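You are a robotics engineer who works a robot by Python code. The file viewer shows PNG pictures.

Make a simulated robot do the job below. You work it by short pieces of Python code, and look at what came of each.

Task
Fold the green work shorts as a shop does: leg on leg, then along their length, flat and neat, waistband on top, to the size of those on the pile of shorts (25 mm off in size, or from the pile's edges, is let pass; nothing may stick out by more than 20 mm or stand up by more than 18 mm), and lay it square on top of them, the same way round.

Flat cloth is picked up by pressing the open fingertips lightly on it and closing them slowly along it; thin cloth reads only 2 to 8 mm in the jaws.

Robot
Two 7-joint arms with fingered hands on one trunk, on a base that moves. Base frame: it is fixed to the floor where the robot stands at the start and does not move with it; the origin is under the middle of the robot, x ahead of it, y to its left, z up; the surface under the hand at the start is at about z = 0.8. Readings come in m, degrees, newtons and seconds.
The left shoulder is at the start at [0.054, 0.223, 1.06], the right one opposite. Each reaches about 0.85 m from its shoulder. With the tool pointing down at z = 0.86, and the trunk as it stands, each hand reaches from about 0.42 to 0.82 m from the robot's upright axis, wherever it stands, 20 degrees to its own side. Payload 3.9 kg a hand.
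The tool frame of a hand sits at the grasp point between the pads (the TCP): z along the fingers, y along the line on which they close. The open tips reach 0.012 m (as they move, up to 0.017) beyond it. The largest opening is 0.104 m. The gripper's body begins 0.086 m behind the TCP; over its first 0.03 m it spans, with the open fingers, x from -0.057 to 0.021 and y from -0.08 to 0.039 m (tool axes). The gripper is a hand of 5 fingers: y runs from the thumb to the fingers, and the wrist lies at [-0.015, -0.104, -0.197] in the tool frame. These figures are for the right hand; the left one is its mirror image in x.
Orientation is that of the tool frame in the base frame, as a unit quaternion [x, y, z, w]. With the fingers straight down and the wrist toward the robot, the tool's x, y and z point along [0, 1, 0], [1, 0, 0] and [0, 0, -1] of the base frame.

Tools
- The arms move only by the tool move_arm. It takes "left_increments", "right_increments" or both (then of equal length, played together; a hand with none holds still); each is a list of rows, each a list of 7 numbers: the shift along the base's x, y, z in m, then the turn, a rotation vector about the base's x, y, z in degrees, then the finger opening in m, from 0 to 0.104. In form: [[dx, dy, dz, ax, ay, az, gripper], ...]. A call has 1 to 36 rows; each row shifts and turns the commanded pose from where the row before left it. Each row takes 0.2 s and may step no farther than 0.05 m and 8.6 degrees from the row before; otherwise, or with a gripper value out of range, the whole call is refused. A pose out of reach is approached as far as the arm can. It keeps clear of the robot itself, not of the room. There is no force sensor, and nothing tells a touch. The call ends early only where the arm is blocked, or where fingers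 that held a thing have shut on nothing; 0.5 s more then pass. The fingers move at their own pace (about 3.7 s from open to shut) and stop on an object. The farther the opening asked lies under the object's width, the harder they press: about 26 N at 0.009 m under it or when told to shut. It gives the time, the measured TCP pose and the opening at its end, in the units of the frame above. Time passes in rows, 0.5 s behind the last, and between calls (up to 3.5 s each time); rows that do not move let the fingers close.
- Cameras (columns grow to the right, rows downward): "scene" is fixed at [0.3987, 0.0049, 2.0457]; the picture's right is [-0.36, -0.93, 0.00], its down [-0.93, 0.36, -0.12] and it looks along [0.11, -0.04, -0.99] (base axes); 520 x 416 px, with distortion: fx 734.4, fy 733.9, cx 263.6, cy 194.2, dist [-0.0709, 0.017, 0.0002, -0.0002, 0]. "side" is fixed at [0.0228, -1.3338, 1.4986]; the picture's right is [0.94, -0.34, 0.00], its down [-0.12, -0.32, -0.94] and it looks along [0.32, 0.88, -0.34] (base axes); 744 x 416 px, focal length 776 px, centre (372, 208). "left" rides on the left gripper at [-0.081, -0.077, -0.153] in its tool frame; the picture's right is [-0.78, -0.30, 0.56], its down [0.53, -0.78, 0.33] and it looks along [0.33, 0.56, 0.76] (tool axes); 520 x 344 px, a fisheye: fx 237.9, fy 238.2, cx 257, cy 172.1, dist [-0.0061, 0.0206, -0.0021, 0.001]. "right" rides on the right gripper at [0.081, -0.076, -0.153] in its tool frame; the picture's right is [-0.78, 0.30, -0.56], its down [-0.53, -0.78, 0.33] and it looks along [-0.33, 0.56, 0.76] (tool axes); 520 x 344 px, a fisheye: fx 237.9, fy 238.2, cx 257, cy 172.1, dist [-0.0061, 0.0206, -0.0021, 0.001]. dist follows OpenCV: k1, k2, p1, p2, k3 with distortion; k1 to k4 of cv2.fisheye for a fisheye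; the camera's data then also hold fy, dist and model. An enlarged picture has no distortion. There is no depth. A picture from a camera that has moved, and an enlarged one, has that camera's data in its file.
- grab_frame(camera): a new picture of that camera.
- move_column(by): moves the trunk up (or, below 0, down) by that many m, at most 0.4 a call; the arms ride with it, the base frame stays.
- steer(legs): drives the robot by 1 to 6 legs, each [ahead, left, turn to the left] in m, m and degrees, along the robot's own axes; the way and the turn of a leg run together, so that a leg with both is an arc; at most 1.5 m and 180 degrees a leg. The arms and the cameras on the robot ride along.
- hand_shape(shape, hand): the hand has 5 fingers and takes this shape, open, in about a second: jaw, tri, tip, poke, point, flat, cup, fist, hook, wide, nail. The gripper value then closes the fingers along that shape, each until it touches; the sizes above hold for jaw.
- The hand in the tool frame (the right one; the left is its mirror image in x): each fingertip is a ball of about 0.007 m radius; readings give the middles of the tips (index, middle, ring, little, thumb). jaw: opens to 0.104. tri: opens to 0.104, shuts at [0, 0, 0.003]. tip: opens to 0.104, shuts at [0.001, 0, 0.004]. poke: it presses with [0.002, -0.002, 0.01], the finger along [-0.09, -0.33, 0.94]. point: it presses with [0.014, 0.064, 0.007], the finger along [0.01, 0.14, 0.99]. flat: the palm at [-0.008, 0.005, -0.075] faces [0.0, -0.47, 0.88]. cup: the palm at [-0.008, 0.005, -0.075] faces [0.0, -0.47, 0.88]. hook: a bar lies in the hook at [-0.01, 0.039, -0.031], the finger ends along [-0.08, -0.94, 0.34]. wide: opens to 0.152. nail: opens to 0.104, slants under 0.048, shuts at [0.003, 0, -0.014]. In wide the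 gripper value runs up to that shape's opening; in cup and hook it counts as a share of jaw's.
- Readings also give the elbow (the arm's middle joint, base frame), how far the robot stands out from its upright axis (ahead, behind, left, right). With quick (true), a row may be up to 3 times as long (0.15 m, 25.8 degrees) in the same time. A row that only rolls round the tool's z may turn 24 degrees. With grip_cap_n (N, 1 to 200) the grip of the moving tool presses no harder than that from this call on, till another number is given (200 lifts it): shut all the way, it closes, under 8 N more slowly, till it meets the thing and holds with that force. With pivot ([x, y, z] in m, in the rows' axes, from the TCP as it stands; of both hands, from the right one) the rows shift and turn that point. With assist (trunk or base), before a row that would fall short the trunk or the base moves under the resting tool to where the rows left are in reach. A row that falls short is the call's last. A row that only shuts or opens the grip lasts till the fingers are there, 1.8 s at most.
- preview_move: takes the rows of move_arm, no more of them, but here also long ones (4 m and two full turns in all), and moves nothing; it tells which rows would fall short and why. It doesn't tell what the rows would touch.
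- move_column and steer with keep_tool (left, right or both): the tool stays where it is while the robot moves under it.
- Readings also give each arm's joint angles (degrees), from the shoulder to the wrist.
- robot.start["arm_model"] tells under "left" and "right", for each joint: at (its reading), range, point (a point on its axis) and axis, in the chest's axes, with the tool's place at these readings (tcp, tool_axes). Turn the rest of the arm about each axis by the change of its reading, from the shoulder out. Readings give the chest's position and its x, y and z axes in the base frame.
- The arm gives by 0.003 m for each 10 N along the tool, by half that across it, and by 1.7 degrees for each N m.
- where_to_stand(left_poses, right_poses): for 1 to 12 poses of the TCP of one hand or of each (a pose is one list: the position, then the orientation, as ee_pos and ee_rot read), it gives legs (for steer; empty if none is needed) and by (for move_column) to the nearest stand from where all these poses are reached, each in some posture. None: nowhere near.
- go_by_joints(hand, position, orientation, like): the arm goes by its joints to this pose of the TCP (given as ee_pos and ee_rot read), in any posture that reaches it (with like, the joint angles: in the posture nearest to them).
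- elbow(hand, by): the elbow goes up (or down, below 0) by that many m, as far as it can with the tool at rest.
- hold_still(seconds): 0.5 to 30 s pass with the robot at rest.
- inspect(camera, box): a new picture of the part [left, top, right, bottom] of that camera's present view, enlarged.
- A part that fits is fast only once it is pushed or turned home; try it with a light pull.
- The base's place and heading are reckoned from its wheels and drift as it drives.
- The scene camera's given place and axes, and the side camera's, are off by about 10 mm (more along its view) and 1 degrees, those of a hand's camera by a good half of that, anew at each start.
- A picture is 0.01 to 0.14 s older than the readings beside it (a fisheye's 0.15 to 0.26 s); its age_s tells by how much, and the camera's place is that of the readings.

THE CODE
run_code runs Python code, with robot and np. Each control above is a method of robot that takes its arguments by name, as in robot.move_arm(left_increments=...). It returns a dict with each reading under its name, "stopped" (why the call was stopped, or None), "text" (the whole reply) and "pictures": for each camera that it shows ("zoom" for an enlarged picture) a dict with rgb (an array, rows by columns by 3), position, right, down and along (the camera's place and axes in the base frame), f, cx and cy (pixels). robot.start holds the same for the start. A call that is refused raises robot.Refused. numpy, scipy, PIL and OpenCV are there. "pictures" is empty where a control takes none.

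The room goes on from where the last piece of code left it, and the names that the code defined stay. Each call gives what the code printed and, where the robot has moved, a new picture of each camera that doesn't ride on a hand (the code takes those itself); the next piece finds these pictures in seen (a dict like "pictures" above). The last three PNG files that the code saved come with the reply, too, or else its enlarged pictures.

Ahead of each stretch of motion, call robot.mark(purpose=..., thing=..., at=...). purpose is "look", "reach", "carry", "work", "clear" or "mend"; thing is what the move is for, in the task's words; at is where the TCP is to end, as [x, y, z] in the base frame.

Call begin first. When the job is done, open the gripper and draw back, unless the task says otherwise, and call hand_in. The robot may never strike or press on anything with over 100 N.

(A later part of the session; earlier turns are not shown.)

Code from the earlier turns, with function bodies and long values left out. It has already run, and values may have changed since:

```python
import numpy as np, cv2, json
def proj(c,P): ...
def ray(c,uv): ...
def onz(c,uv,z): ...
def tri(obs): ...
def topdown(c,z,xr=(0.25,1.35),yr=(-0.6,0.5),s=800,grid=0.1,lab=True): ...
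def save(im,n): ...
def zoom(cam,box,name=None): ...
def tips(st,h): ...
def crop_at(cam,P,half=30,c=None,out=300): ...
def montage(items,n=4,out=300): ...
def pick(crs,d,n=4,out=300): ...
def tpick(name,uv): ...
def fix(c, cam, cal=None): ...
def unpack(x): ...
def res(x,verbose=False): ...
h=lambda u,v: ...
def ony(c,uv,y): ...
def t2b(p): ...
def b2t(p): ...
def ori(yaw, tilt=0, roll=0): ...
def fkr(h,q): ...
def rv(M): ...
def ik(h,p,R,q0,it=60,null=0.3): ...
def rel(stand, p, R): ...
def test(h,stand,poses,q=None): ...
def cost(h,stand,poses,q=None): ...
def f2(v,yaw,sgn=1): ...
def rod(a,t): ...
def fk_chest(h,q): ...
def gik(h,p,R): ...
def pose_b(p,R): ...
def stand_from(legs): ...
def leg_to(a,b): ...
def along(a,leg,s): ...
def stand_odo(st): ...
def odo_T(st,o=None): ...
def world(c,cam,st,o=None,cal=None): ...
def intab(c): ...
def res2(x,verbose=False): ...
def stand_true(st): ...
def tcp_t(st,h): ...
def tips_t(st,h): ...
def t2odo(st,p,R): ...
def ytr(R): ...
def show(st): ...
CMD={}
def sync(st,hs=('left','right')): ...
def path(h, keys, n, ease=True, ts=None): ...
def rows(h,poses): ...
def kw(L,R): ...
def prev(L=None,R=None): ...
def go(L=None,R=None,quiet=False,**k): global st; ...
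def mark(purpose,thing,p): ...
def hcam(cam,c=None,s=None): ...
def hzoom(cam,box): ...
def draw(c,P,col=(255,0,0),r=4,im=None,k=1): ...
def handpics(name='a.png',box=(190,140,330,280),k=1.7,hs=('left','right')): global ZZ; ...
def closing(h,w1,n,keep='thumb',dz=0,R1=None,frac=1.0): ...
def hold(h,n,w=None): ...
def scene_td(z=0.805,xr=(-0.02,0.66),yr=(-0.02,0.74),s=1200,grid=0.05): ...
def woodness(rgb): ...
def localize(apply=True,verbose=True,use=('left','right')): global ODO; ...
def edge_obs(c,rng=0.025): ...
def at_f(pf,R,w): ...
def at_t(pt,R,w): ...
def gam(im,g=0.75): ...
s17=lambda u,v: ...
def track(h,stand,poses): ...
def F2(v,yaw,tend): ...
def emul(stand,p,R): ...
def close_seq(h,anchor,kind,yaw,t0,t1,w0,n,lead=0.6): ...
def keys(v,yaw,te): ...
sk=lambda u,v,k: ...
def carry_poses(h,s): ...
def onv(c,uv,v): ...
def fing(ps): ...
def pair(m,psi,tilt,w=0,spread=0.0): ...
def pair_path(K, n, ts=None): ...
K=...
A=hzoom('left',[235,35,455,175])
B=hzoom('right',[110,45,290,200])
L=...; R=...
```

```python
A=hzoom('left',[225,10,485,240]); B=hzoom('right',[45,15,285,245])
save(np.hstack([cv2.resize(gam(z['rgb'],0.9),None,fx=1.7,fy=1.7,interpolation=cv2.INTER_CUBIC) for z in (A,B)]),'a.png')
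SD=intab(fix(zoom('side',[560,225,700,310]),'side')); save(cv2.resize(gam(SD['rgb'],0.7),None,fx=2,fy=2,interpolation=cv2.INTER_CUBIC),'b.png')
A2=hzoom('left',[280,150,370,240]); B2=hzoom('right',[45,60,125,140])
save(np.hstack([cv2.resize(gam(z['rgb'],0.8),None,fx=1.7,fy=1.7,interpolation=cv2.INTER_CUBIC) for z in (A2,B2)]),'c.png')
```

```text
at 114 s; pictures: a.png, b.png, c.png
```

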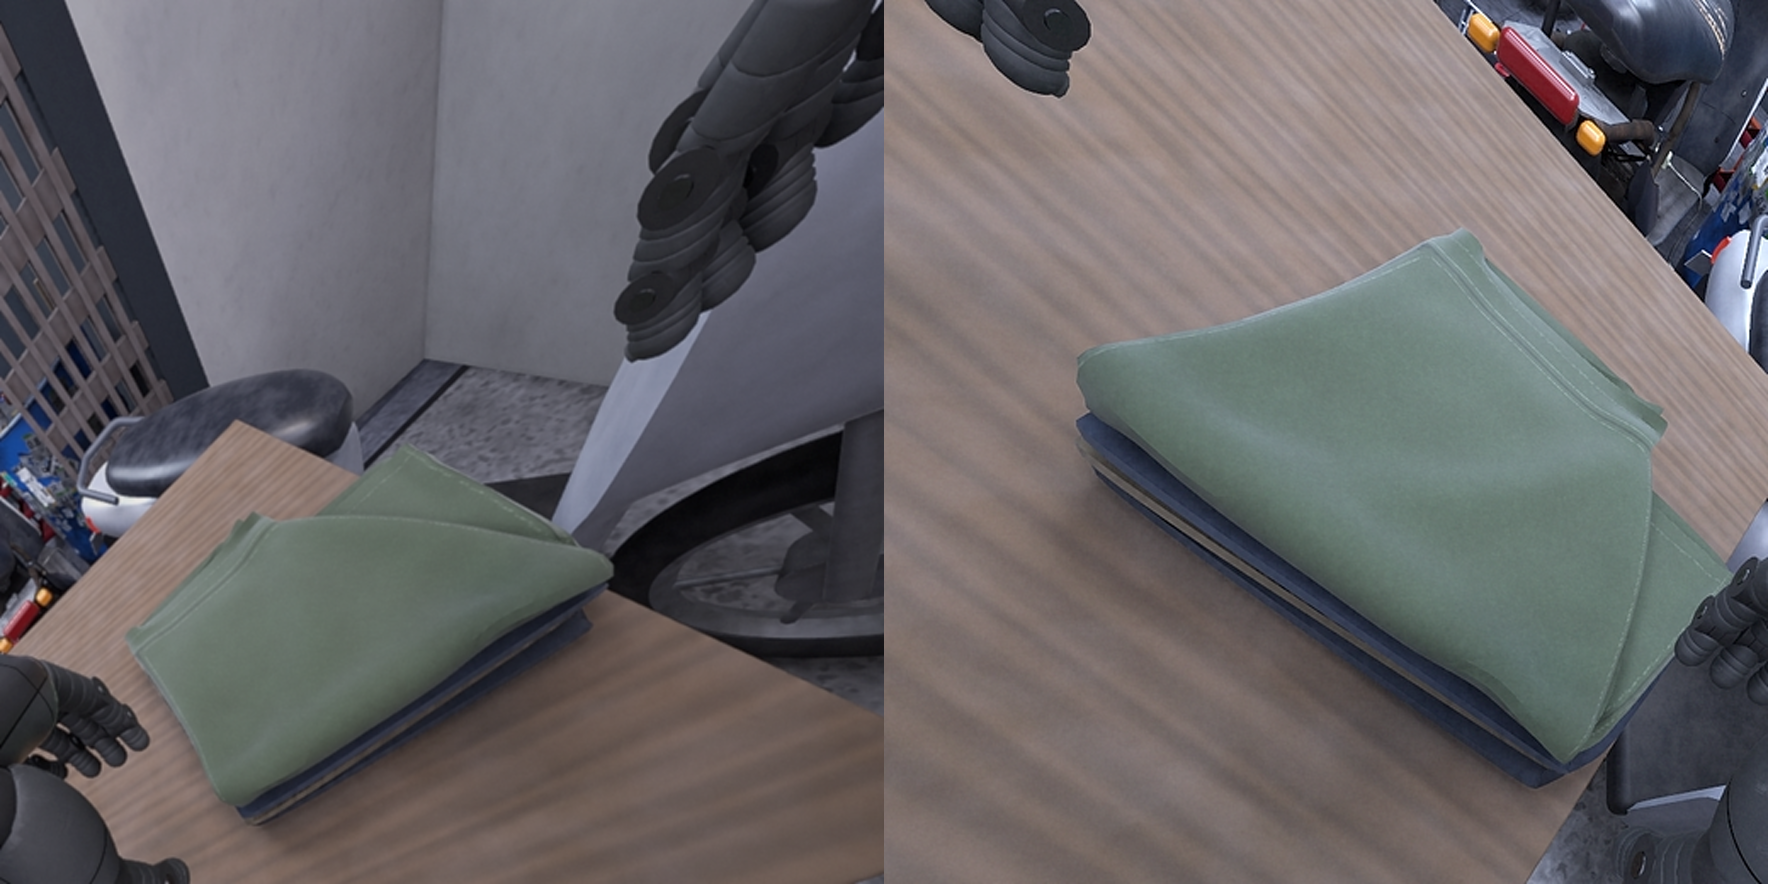

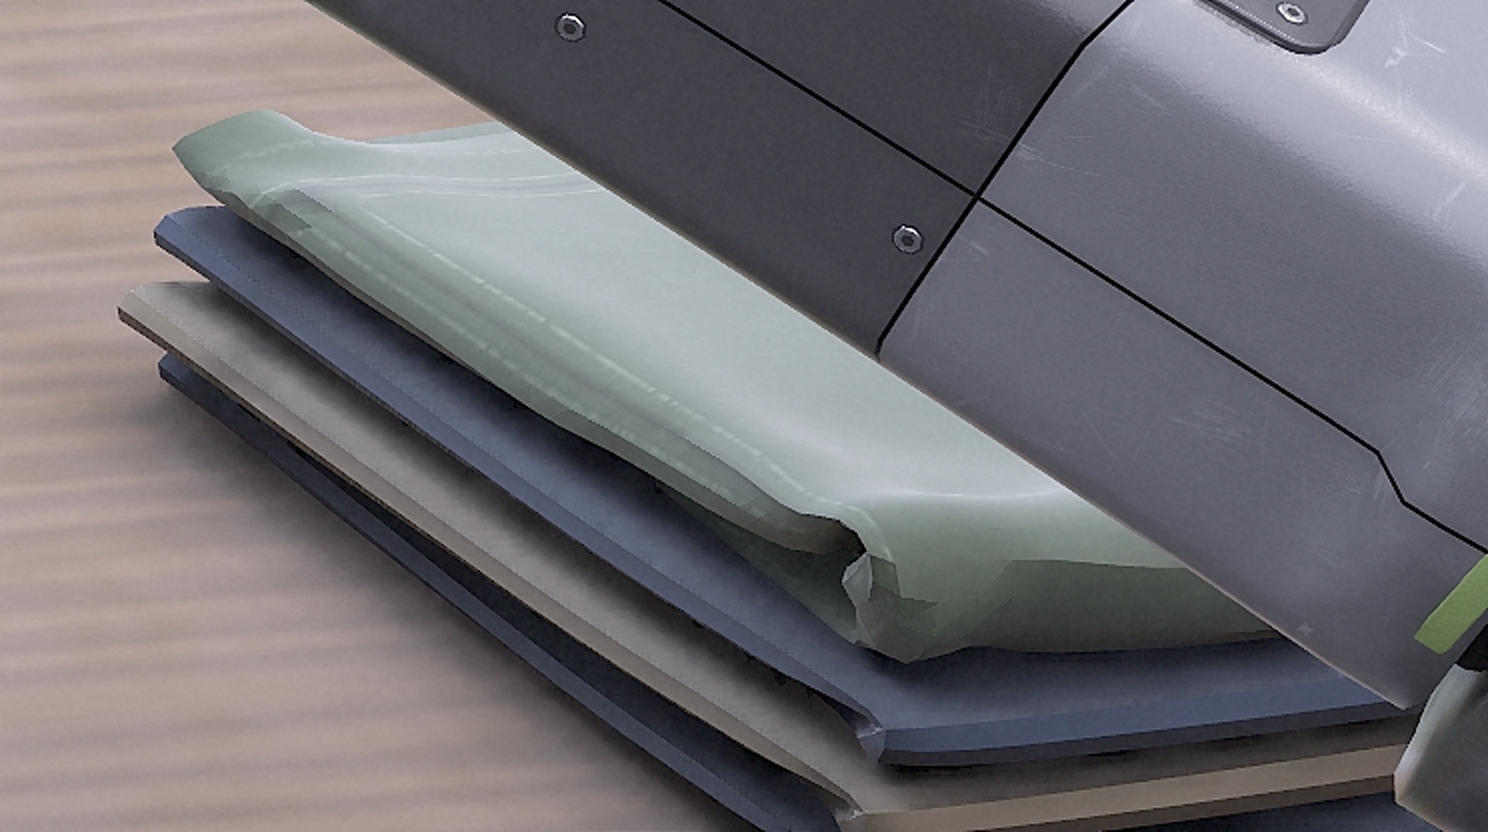

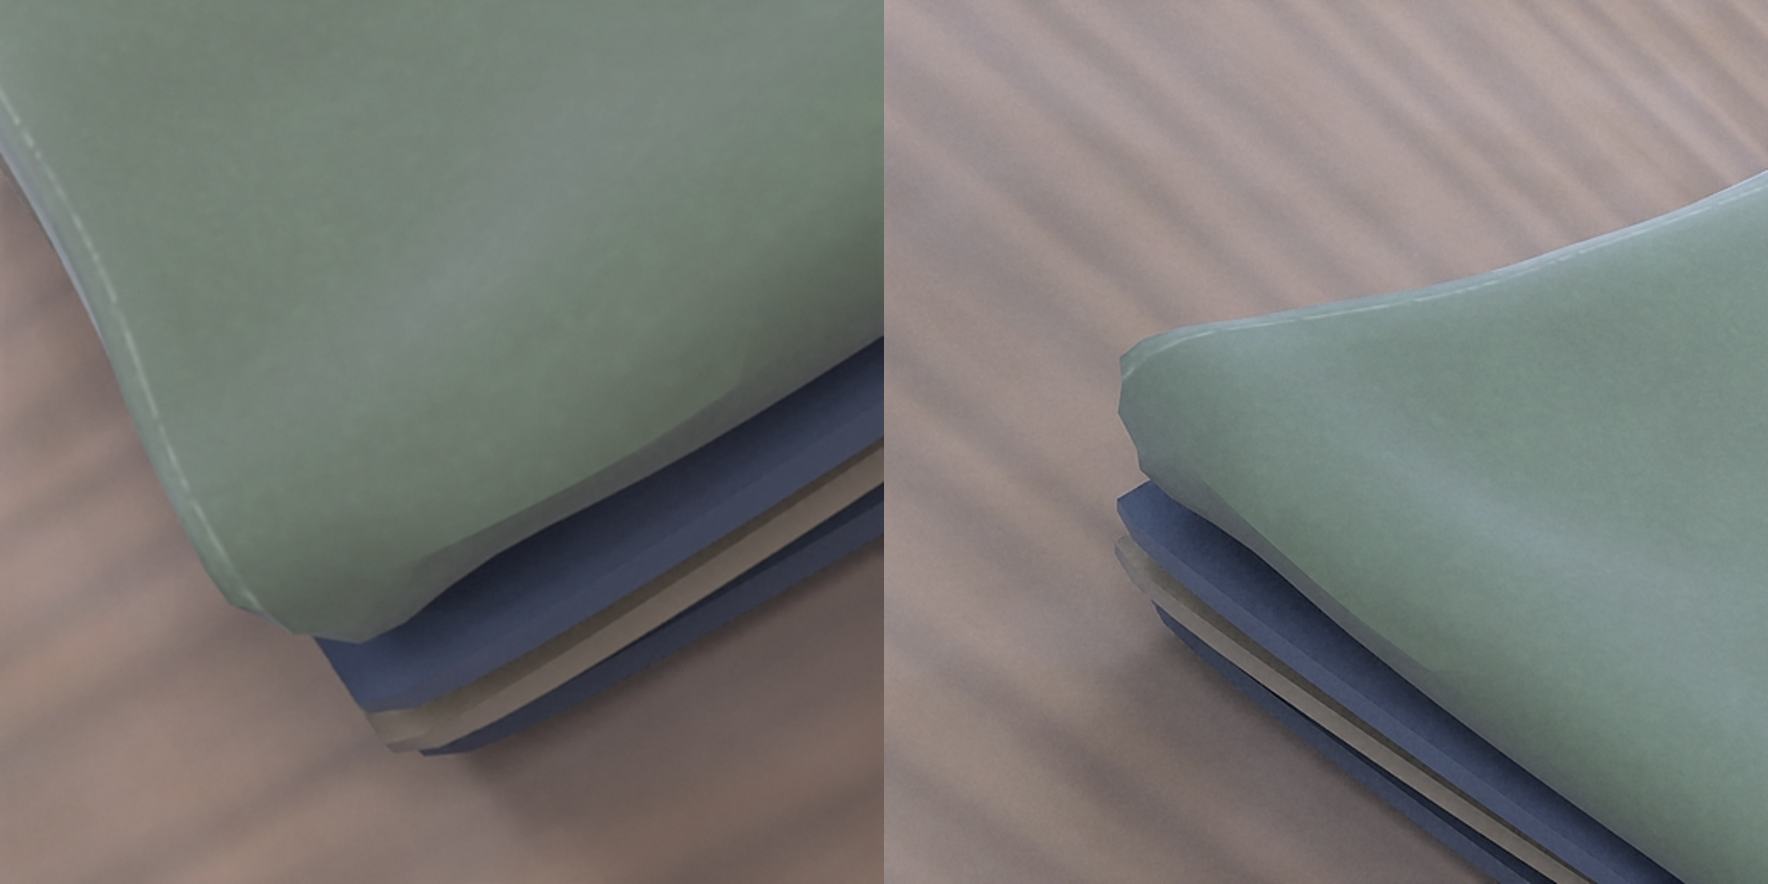

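```python
def tiles(cam,boxes): return [hzoom(cam,b) for b in boxes]
TLs=tiles('left',[[235,80,335,180],[280,140,380,240],[290,25,390,125],[330,80,430,180],[360,10,460,110],[390,60,490,160]])
TRs=tiles('right',[[50,55,150,155],[110,15,210,115],[110,100,210,200],[165,55,265,155],[165,140,265,240],[185,100,285,200]])
s=1500; us=np.arange(0.59,0.93,1/s); vs=np.arange(0.135,0.44,1/s); UU,VV=np.meshgrid(us[::-1],vs[::-1],indexing='ij')
def mosaic(T,z):
    P=np.stack([UU,VV,np.full(UU.shape,z)],-1); acc=np.zeros(UU.shape,np.float32); ws=np.zeros(UU.shape,np.float32)
    for c in T:
        if 'g' not in c: c['g']=np.log(c['rgb'][...,1].astype(np.float32)*0.5+c['rgb'][...,0]*0.25+c['rgb'][...,2]*0.25+5).astype(np.float32); c['g']=cv2.GaussianBlur(c['g'],(0,0),1.0)-cv2.GaussianBlur(c['g'],(0,0),7)
        uv=proj(c,P).astype(np.float32); H,W=c['g'].shape
        w=np.clip(np.minimum(np.minimum(uv[...,0],W-1-uv[...,0]),np.minimum(uv[...,1],H-1-uv[...,1])),0,40)*(c['f']/1000)**2
        acc+=w*cv2.remap(c['g'],uv[...,0],uv[...,1],cv2.INTER_LINEAR); ws+=w
    m=acc/np.maximum(ws,1e-6); m=cv2.GaussianBlur(m,(0,0),1.0)-cv2.GaussianBlur(m,(0,0),4.5)
    return np.clip(m,-0.02,0.02)
zs=np.arange(0.84,0.90,0.0007); ML=[mosaic(TLs,z) for z in zs]; MR=[mosaic(TRs,z) for z in zs]
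def sweep(dv,sg=9):
    out=[]
    for a,b in zip(ML,MR):
        b=cv2.warpAffine(b,np.float32([[1,0,dv],[0,1,0]]),b.shape[::-1]); g=lambda x:cv2.GaussianBlur(x,(0,0),sg)
        out.append(g(a*b)/np.sqrt(g(a*a)*g(b*b)+1e-12))
    return np.array(out)
best=None
dvs=np.arange(-10,10.1,1.0); sc=[]
for dv in dvs:
    C=sweep(dv); sc.append(C.max(0)[120:450,60:400].mean()); best=C if best is None else np.maximum(best,C)
print(np.round(sc,3))
Hm=zs[best.argmax(0)]; Cm=best.max(0)
import matplotlib; matplotlib.use('Agg'); import matplotlib.pyplot as plt
f,ax=plt.subplots(1,2,figsize=(16,8)); ext=[vs[-1],vs[0],us[0],us[-1]]
i=ax[0].imshow(np.where(Cm>0.35,Hm,np.nan),extent=ext,cmap='turbo',vmin=0.845,vmax=0.89); plt.colorbar(i,ax=ax[0]); i=ax[1].imshow(Cm,extent=ext); plt.colorbar(i,ax=ax[1]); plt.tight_layout(); plt.savefig('a.png',dpi=90)
```

```text
[0.215 0.244 0.29  0.378 0.519 0.653 0.675 0.573 0.437 0.353 0.318 0.3
 0.284 0.27  0.261 0.254 0.254 0.271 0.296 0.313 0.316]
Traceback (most recent call last):
  File "code68", line 28, in <module>
    import matplotlib; matplotlib.use('Agg'); import matplotlib.pyplot as plt
    ^^^^^^^^^^^^^^^^^
ModuleNotFoundError: No module named 'matplotlib'
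at 114 s; pictures: 329_zoom.png, 330_zoom.png, 331_zoom.png
```

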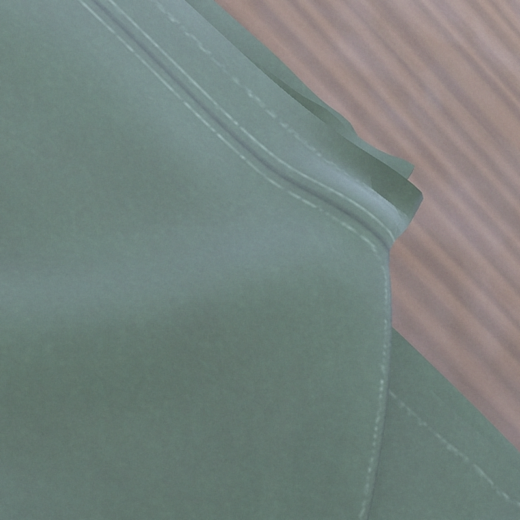

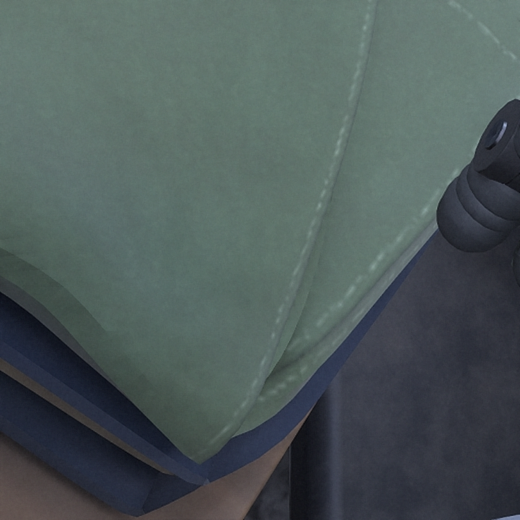

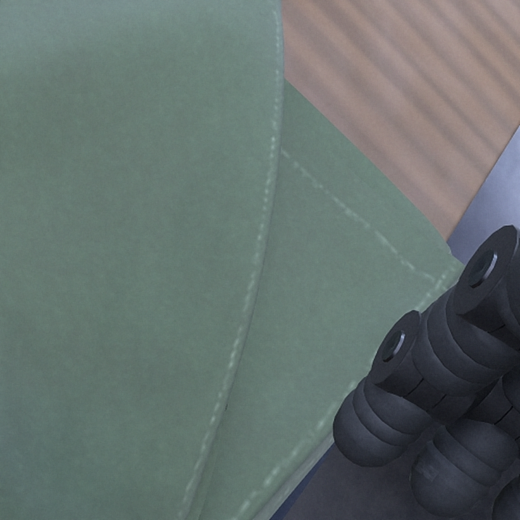

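```python
best=np.max([sweep(dv,6) for dv in(-5.5,-4.5,-3.5,-2.5)],0); Hm=zs[best.argmax(0)]; Cm=best.max(0)
ok=Cm>0.5
col=cv2.applyColorMap(np.clip((Hm-0.845)/0.045*255,0,255).astype(np.uint8),cv2.COLORMAP_TURBO)[...,::-1].copy(); col[~ok]=0
save(cv2.resize(col,None,fx=1.8,fy=1.8,interpolation=cv2.INTER_NEAREST),'a.png')
vv=np.arange(0.42,0.15,-0.015); print('u\\v  ',' '.join('%4.0f'%(v*1000) for v in vv))
for u in np.arange(0.905,0.61,-0.015):
    row=[]
    for v in vv:
        m=(abs(UU-u)<0.005)&(abs(VV-v)<0.005)&ok; row.append('%4.0f'%((np.median(Hm[m])-0.8)*1000) if m.sum()>60 else '   .')
    print('%.3f'%u,' '.join(row))
```

```text
u\v    420  405  390  375  360  345  330  315  300  285  270  255  240  225  210  195  180  165  150
0.905    .    .    .    .    .    .   62   56   58    .   65   66   63   63   50    .   43    .    .
0.890   40    .    .    .   51   60   60   69   72   70   67   66   67   67   75   65    .    .    .
0.875   41   47   41   48   42   43   58   59   84    .    .   60   74   74   74   72   71   72   58
0.860   47   58   63   72   62   58   58   71   94   76   76   75   74   73   72   72   75   77   42
0.845   46   57   60   72   83   94   87   75   74   74   74   71   69   68   68   69   40   76   88
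0.830   47   58   68   71   83   89   74   74   73   69   68   67   65   66   66    .   72   76   95
0.815   74   63   72   73   83   93   73   71   68   67   65   65   65   65   66   68   76   76   81
0.800   72   64   69   69   72   72   72   71   69   67   66   65   65   65   67   70   75   40   67
0.785   58   51   65   67   69   71   72   72   71   70   68   67   66   67   67   71   75   41   63
0.770   57   63   63   65   65   65   66   69   70   71   71   71   69   68   68   71   76   40   76
0.755   68   62   60   61   63   64   65   65   66   67   69   71   71   71   69   72   77   40   81
0.740   53   59   59   60   62   81   93   98   65   65   65   67   70   72   70   72   77   41   55
0.725   49   58   59   59   70   81   94  100   64   64   64   65   67   69   71   72   78   40   41
0.710   41   40   48   58   63   83   97  100   64   64   64   65   65   66   69   72   79   41   40
0.695   41   40   44   61   62   81   93   65   64   64   65   65   65   65   67   70   77   79   41
0.680   45   56   41   59   62   80   91   65   65   65   65   65   65   65   67   69   78   79   40
0.665   45   57   42   59   62   76   66   66   66   66   66   66   66   66   69   71   76   80   44
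0.650   46   58   62   60   67   76   66   67   68   69   69   69   69   69   71   73    .   59   42
0.635   64   62   63   64   67   85   67   68   69   70   71   72   73   74   75   76   80   83   40
0.620   62   40   51   63   65   66   76   56    .    .   63   66   67   69   74   77   80   82   48
at 114 s; pictures: a.png
```

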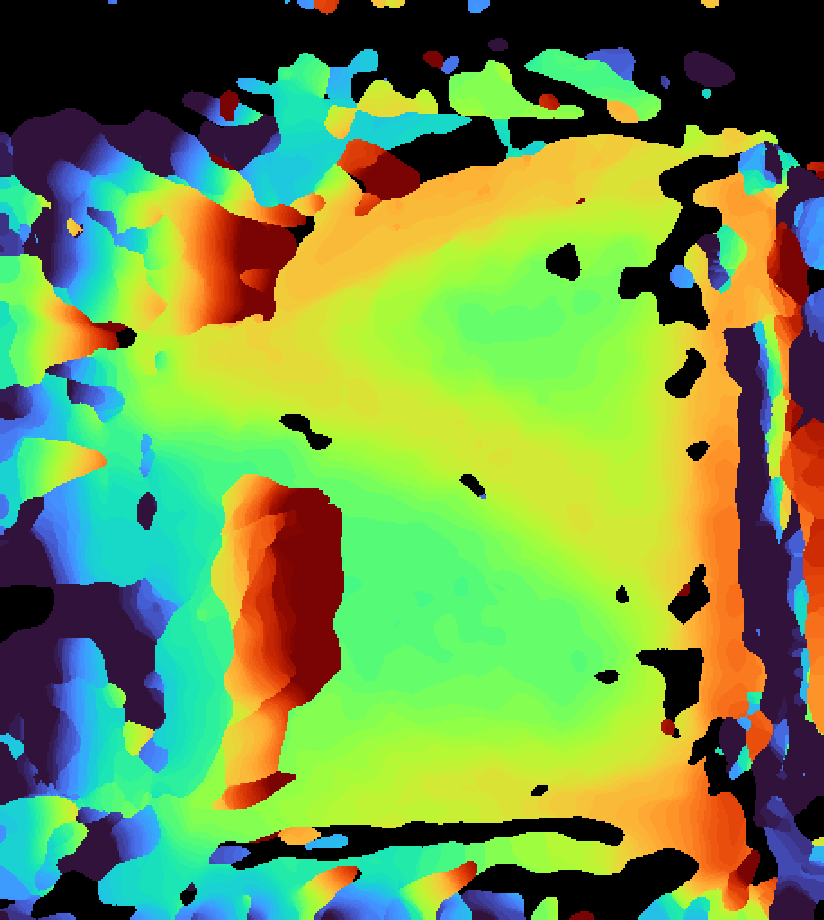

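```python
H0,C0=Hm.copy(),Cm.copy()
home=[tuple(CMD['left']),tuple(CMD['right'])]
mark('work','folded green work shorts, folded edge pressed flat',(0.648,0.134,0.871))
Rp=ori(90,0,-4)
L=path('left',[at_f((0.647,0.170,0.915),Rp,0.06),at_f((0.648,0.170,0.868),Rp,0.06)],9,ts=[0,0.42,1]); L+=[L[-1]]*3
if prev(L):
    go(L); handpics('b.png',box=(180,110,380,310),hs=('left',))
    L=path('left',[at_f((0.647,0.170,0.915),Rp,0.06),home[0]],7,ts=[0,0.5,1]); go(L)
def heightmap():
    global ML,MR,Hm,Cm,TLs,TRs
    TLs=tiles('left',[[235,80,335,180],[280,140,380,240],[290,25,390,125],[330,80,430,180],[360,10,460,110],[390,60,490,160]])
    TRs=tiles('right',[[50,55,150,155],[110,15,210,115],[110,100,210,200],[165,55,265,155],[165,140,265,240],[185,100,285,200]])
    ML=[mosaic(TLs,z) for z in zs]; MR=[mosaic(TRs,z) for z in zs]
    best=np.max([sweep(dv,6) for dv in(-6.5,-5.5,-4.5,-3.5,-2.5,-1.5)],0); Hm=zs[best.argmax(0)]; Cm=best.max(0)
def table(H,C,vv,uu):
    ok=(C>0.5)&(H>0.85); print('u\\v  ',' '.join('%4.0f'%(v*1000) for v in vv))
    for u in uu:
        print('%.3f'%u,' '.join('%4.1f'%((np.median(H[m])-0.8)*1000) if m.sum()>25 else '   .' for m in [(abs(UU-u)<0.004)&(abs(VV-v)<0.003)&ok for v in vv]))
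heightmap(); vv=[0.27,0.24,0.21,0.195,0.185,0.178,0.171,0.164]; uu=[0.76,0.73,0.70,0.68,0.66,0.645,0.635,0.625]
table(H0,C0,vv,uu); table(Hm,Cm,vv,uu)
SD1=intab(fix(zoom('side',[560,225,700,310]),'side')); save(cv2.resize(np.vstack([gam(SD['rgb'],0.7),gam(SD1['rgb'],0.7)]),None,fx=1.5,fy=1.5,interpolation=cv2.INTER_CUBIC),'a.png')
```

```text
left_increments max step 0.023 m 1.6 deg
every row is in reach
t 116.2 stopped None stand [ 0.755 -0.325 91.759] chest z 1.065
  left [0.6492 0.1318 0.8728] [90. -0. -4.] w 0.0604 q [117.5, 38.8, -108.4, 127.1, 59.2, -71.9, 95.7]
     tips [[0.6557, 0.1694, 0.8698], [0.6385, 0.1688, 0.8686], [0.6213, 0.1704, 0.8705], [0.6064, 0.1706, 0.8818], [0.6483, 0.0939, 0.87]]
  right [0.8839 0.1368 0.9891] [98.5 -0.1  0.2] w 0.0597 q [129.5, 49.1, -98.6, 124.3, 80.0, -77.2, 70.8]
     tips [[0.8726, 0.1728, 0.9855], [0.8886, 0.1758, 0.9847], [0.9046, 0.179, 0.9889], [0.9211, 0.1827, 1.0005], [0.8895, 0.0981, 0.9864]]
t 118.2 stopped None stand [ 0.755 -0.325 91.759] chest z 1.0656
  left [0.6145 0.1366 0.9895] [86.5  0.1  0. ] w 0.061 q [131.5, 44.1, -101.7, 122.2, 79.9, -76.2, 75.2]
     tips [[0.6231, 0.1737, 0.9862], [0.6059, 0.1742, 0.9862], [0.5889, 0.1768, 0.9893], [0.575, 0.1778, 1.0016], [0.6112, 0.0988, 0.9867]]
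  right [0.8838 0.137  0.9889] [98.5 -0.1  0.2] w 0.0597 q [129.3, 49.1, -98.7, 124.3, 79.9, -77.2, 70.8]
     tips [[0.8724, 0.173, 0.9853], [0.8885, 0.176, 0.9845], [0.9045, 0.1792, 0.9887], [0.921, 0.1829, 1.0003], [0.8894, 0.0983, 0.9862]]
u\v    270  240  210  195  185  178  171  164
0.760 70.1 70.8 68.7 71.5 73.6 77.8 78.2    .
0.730 64.5 68.0 70.8 71.5 74.3 78.5 79.2    .
0.700 63.8 64.5 67.3 70.1 75.7 77.8 79.2 79.2
0.680 65.2 64.5 66.6 69.4    . 77.8 79.2 79.2
0.660 66.6 66.6 69.4 71.5 72.9 76.4    . 82.0
0.645 70.1 70.1 72.2 74.3 77.1 79.2    . 60.3
0.635 70.8 72.9 75.0 75.7 78.5 80.6 82.7    .
0.625 70.1 72.2 75.7 77.1 78.5 80.6 82.0 82.7
u\v    270  240  210  195  185  178  171  164
0.760 68.7 69.4 65.9 69.4 72.9 75.7 76.4 76.4
0.730 63.1 65.9 68.7 69.4 72.6 77.1 77.1    .
0.700 63.1 63.1 65.2 68.7 72.9 75.0 77.1 77.8
0.680 62.4 63.1 64.5 66.6    .    . 77.1 77.1
0.660 63.8 63.8 65.2 68.0 70.1    .    . 53.3
0.645 63.8 64.5 68.0 69.4    . 72.9 74.3    .
0.635 67.3 68.7 71.5 72.2 73.6 75.7 76.4    .
0.625 67.3    . 71.5 72.9 73.6 74.3 75.0 75.0
at 118 s; pictures: scene, side, b.png, a.png
```

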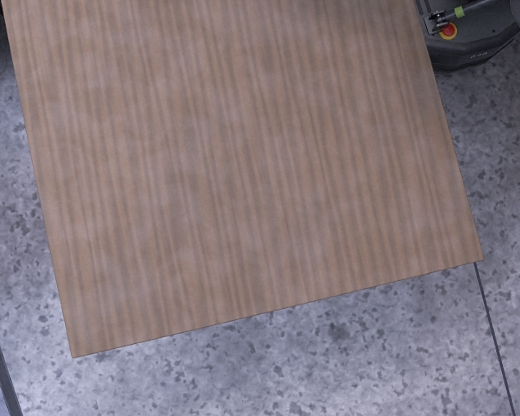

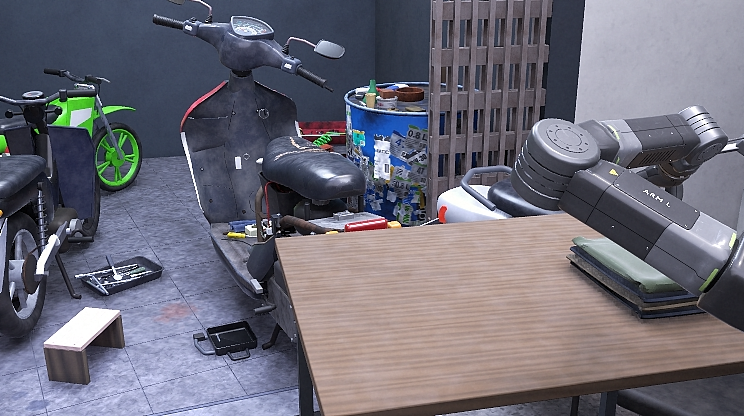

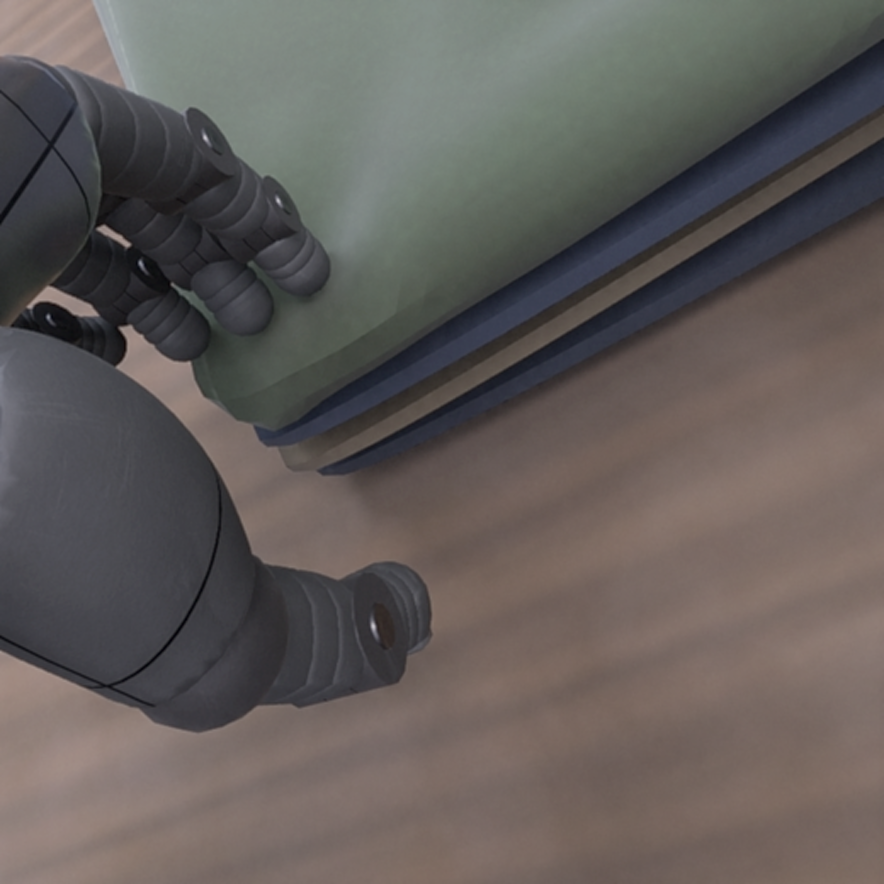

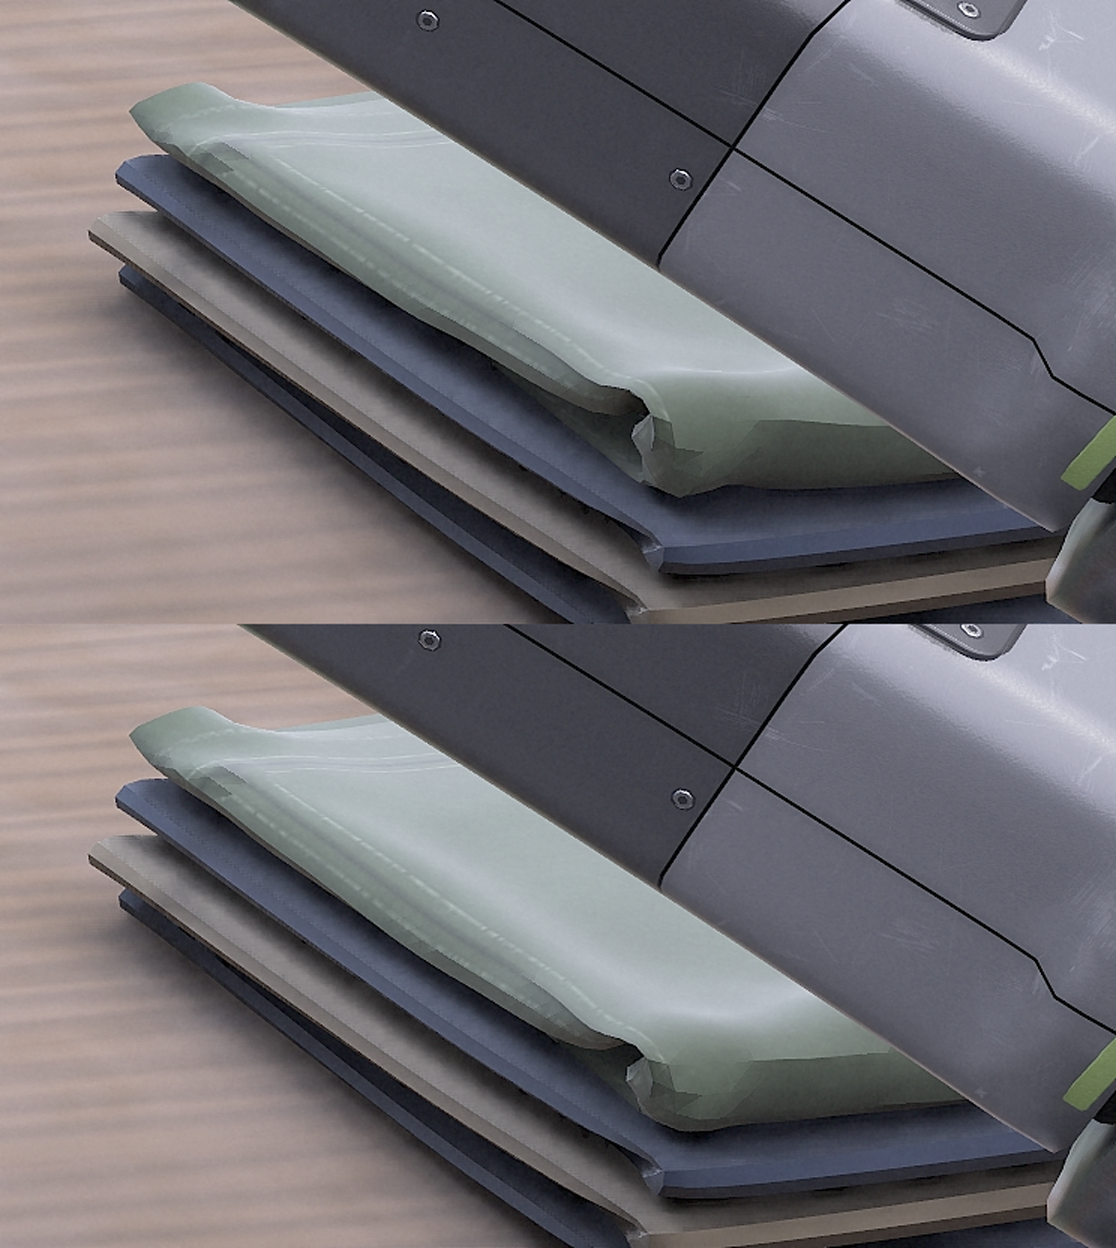

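```python
mark('work','folded green work shorts, folded edge pressed flat',(0.70,0.134,0.872))
Rp=ori(92,0,4); w=0.06
R=path('right',[at_f((0.850,0.171,0.912),Rp,w),at_f((0.847,0.171,0.868),Rp,w)],7,ts=[0,0.5,1]); R+=[R[-1]]*2
for u0,u1 in((0.847,0.772),(0.772,0.697)):
    R+=[at_f((u0+(u1-u0)*a,0.170,z),Rp,w) for a,z in((0,0.884),(0.15,0.900),(0.5,0.906),(0.85,0.900),(1,0.886),(1,0.874),(1,0.868),(1,0.868),(1,0.868))]
L=path('left',[((0.53,0.11,1.0),ori(88,0),0.07)],12); L+=[L[-1]]*(len(R)-len(L))
if prev(L,R):
    go(L,R)
    mark('clear','folded green work shorts',(0.86,0.12,1.0))
    R=path('right',[at_f((0.70,0.170,0.915),Rp,w),((0.87,0.125,1.0),ori(96,0),0.08)],10,ts=[0,0.3,1])
    if prev(None,R): go(None,R)
    G={k:hcam(k) for k in('left','right')}
    save(np.hstack([cv2.resize(gam(G[k]['rgb']),None,fx=1.7,fy=1.7) for k in G]),'a.png')
    SD=intab(fix(zoom('side',[540,190,744,330]),'side')); save(cv2.resize(gam(SD['rgb'],0.7),None,fx=2,fy=2,interpolation=cv2.INTER_CUBIC),'b.png')
    save(np.hstack([topdown(G[k],0.86,(0.55,0.96),(0.08,0.5),2000,0.02) for k in G]),'c.png')
```

```text
left_increments max step 0.009 m 0.1 deg
right_increments max step 0.027 m 2.7 deg
every row is in reach
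t 123.8 stopped None stand [ 0.755 -0.325 91.759] chest z 1.0644
  left [0.5298 0.1094 1.0002] [88.   0.1 -0.3] w 0.0699 q [134.3, 60.8, -100.2, 127.8, 82.9, -79.1, 64.8]
     tips [[0.5371, 0.1511, 0.9962], [0.5203, 0.1521, 0.9966], [0.5037, 0.1519, 0.9993], [0.4881, 0.1549, 1.0127], [0.5286, 0.0676, 0.9975]]
  right [0.6986 0.1317 0.873 ] [91.7 -0.   4.1] w 0.06 q [114.5, 14.2, -103.1, 113.8, 62.3, -79.4, 106.4]
     tips [[0.6914, 0.1688, 0.8699], [0.7076, 0.1699, 0.8679], [0.7241, 0.1712, 0.871], [0.7416, 0.1729, 0.8815], [0.6995, 0.0927, 0.8702]]
right_increments max step 0.036 m 1.0 deg
every row is in reach
t 126.3 stopped None stand [ 0.755 -0.325 91.759] chest z 1.0637
  left [0.5306 0.1096 1.0005] [88.   0.1 -0.2] w 0.0699 q [136.2, 60.6, -102.3, 127.7, 83.3, -78.1, 64.8]
     tips [[0.5378, 0.1513, 0.9965], [0.5211, 0.1523, 0.997], [0.5044, 0.1522, 0.9997], [0.4889, 0.1552, 1.013], [0.5293, 0.0678, 0.9978]]
  right [0.8711 0.1243 1.0001] [96.2  0.1  0.3] w 0.0809 q [129.3, 46.8, -94.8, 125.3, 81.0, -81.8, 75.7]
     tips [[0.8605, 0.1705, 0.9964], [0.877, 0.1719, 0.9959], [0.8925, 0.1741, 0.9997], [0.9082, 0.1743, 1.0131], [0.8768, 0.0761, 0.9973]]
at 126 s; pictures: scene, side, a.png, b.png, c.png
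```

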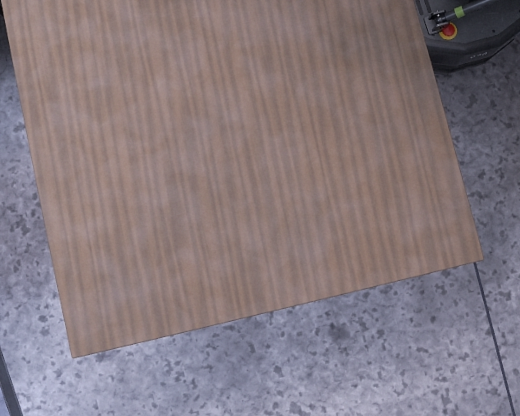

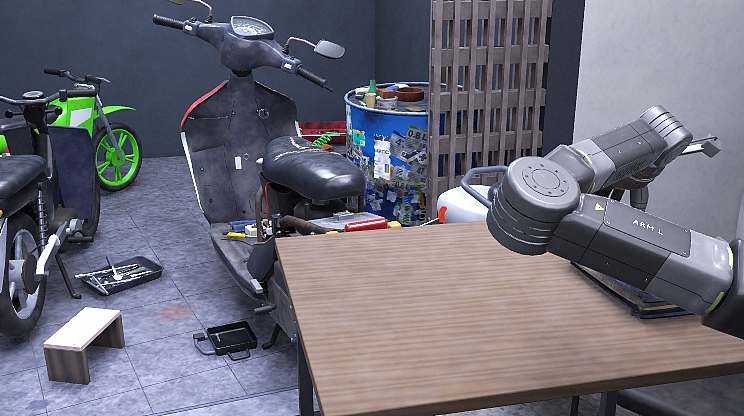

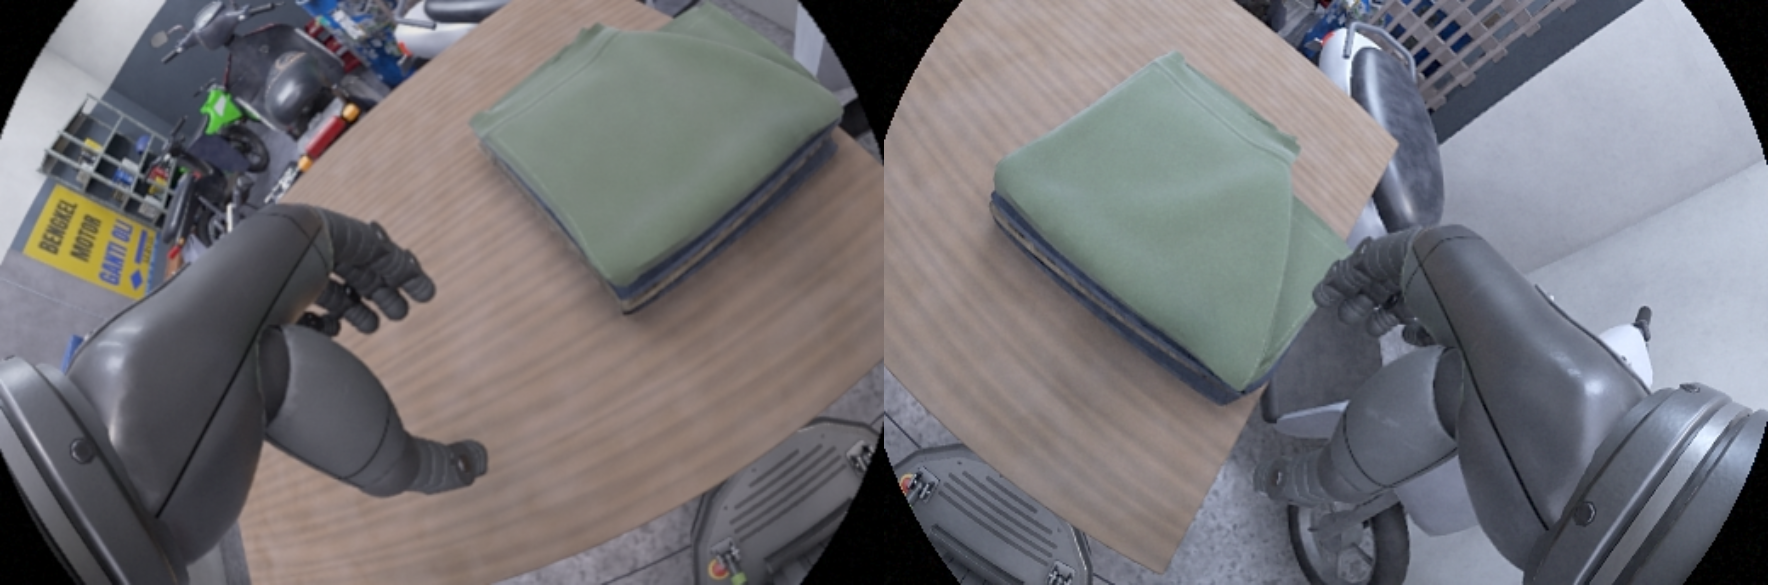

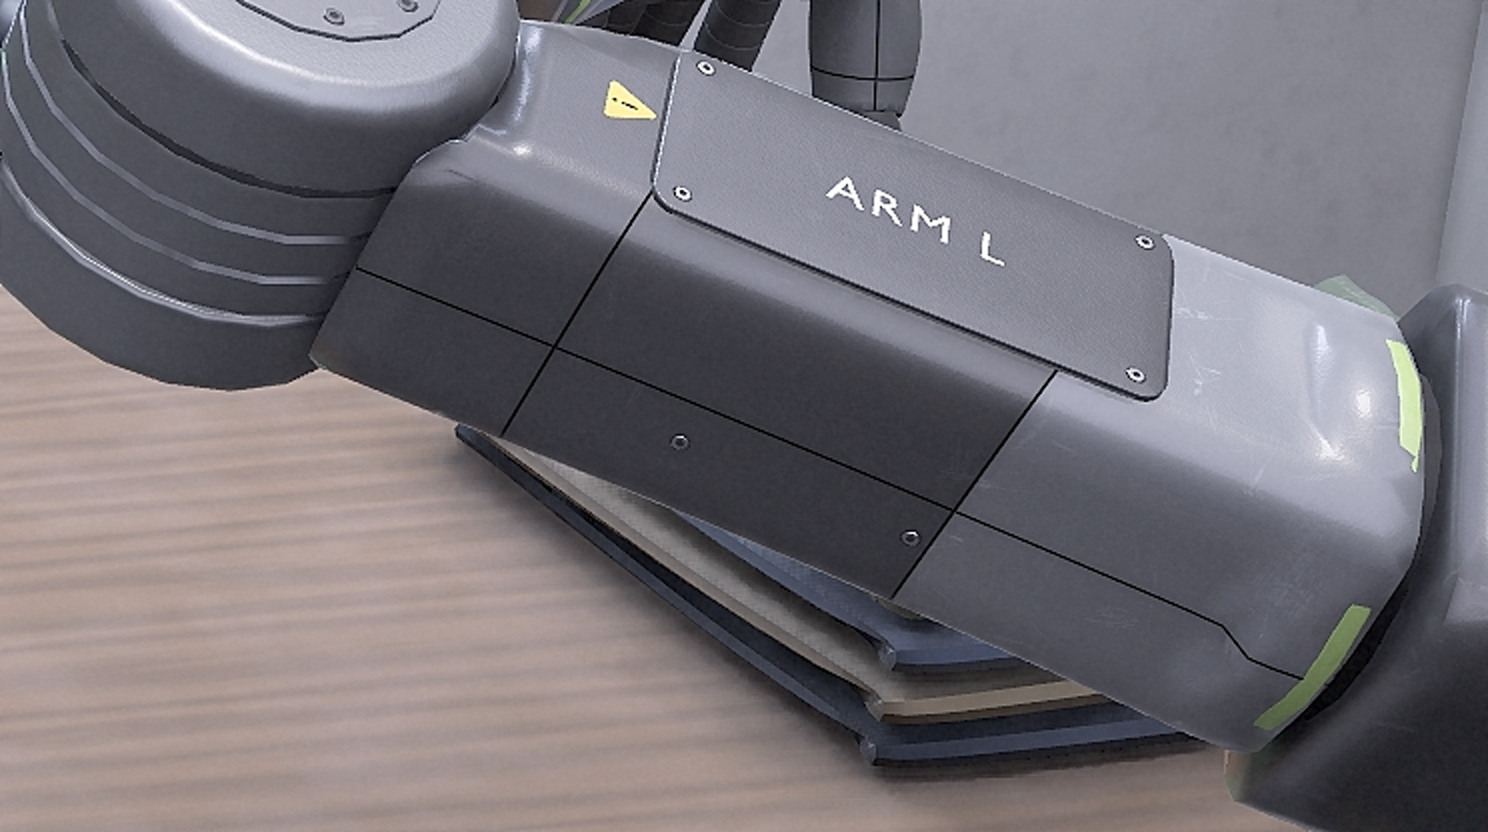

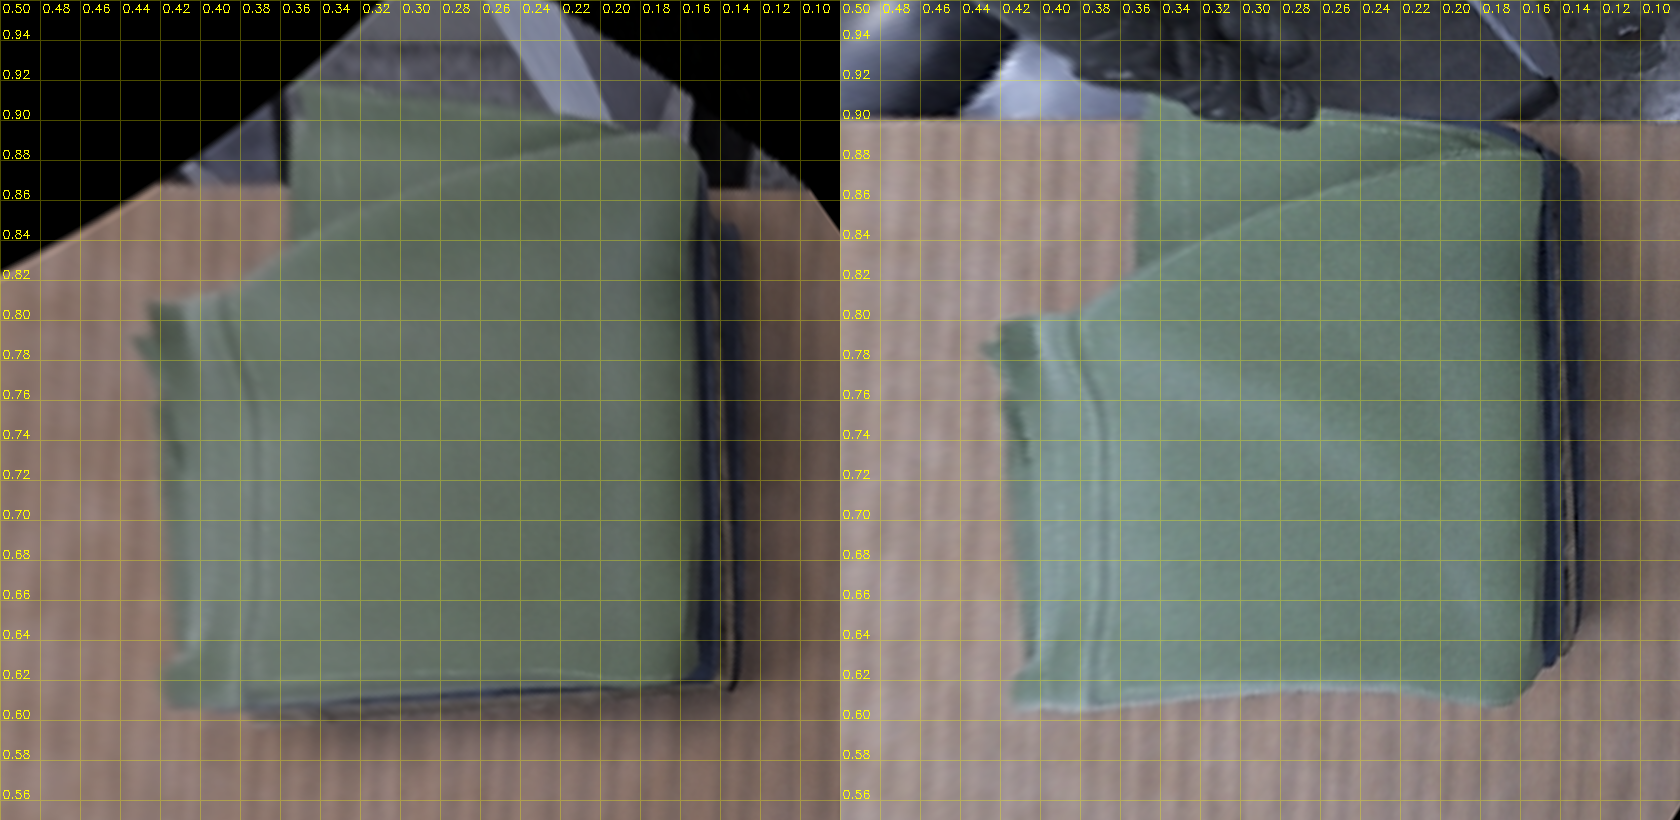

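```python
TLs=tiles('left',[[270,40,370,140],[310,100,410,200],[320,0,420,100],[360,50,460,150],[380,0,480,100],[410,20,510,120]])
TRs=tiles('right',[[55,60,155,160],[110,20,210,120],[110,105,210,205],[165,60,265,160],[165,140,265,240],[185,100,285,200]])
zs=np.arange(0.85,0.895,0.0007); ML=[mosaic(TLs,z) for z in zs]; MR=[mosaic(TRs,z) for z in zs]
best=np.max([sweep(dv,6) for dv in(-7.5,-6.5,-5.5,-4.5,-3.5,-2.5,-1.5)],0); Hm=zs[best.argmax(0)]; Cm=best.max(0)
table(Hm,Cm,[0.30,0.27,0.24,0.21,0.195,0.185,0.178,0.171,0.164],np.arange(0.875,0.62,-0.02))
A=hzoom('left',[335,0,435,60]); B=hzoom('right',[215,65,285,165])
save(np.hstack([cv2.resize(gam(z['rgb'],0.9),None,fx=1.7,fy=1.7,interpolation=cv2.INTER_CUBIC) for z in (A,B)]),'a.png')
C=hzoom('left',[270,60,390,190]); save(cv2.resize(gam(C['rgb'],0.7),None,fx=1.9,fy=1.9,interpolation=cv2.INTER_CUBIC),'b.png')
```

```text
u\v    300  270  240  210  195  185  178  171  164
0.875    .    . 73.1 72.4    . 67.5 68.9 68.2    .
0.855 85.7 75.2 71.7 68.9 67.5 68.2    .    .    .
0.835 74.5 69.6 65.4 65.4 66.1 68.2 68.9 52.8 53.5
0.815 68.2 65.4 64.7 64.7 66.1 68.9 71.7 72.4 50.7
0.795 69.6 66.1 64.7 64.7 66.8 68.9 71.0 72.4 50.7
0.775 71.7 71.0 67.5 65.4 66.8 70.3 72.4 73.1 54.9
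0.755 66.8 68.2 71.0 67.5 68.9 71.0 73.8 73.8 57.7
0.735 64.0 65.4 68.9 69.6 68.9 71.0 73.8 74.5 73.8
0.715 64.0 64.0 65.4 66.8 68.2 69.6 84.3 74.5 73.8
0.695 64.0 64.0 64.0 65.4 66.8 71.0    . 75.2 75.2
0.675 64.7 64.0 64.7 64.7 66.1    .    . 75.9 57.7
0.655 64.7 64.7 64.7 66.1 68.2 70.3 73.1 75.2 75.9
0.635 67.5 68.2 69.6 71.0 73.1    .    . 75.9 75.9
at 126 s; pictures: a.png, b.png
```

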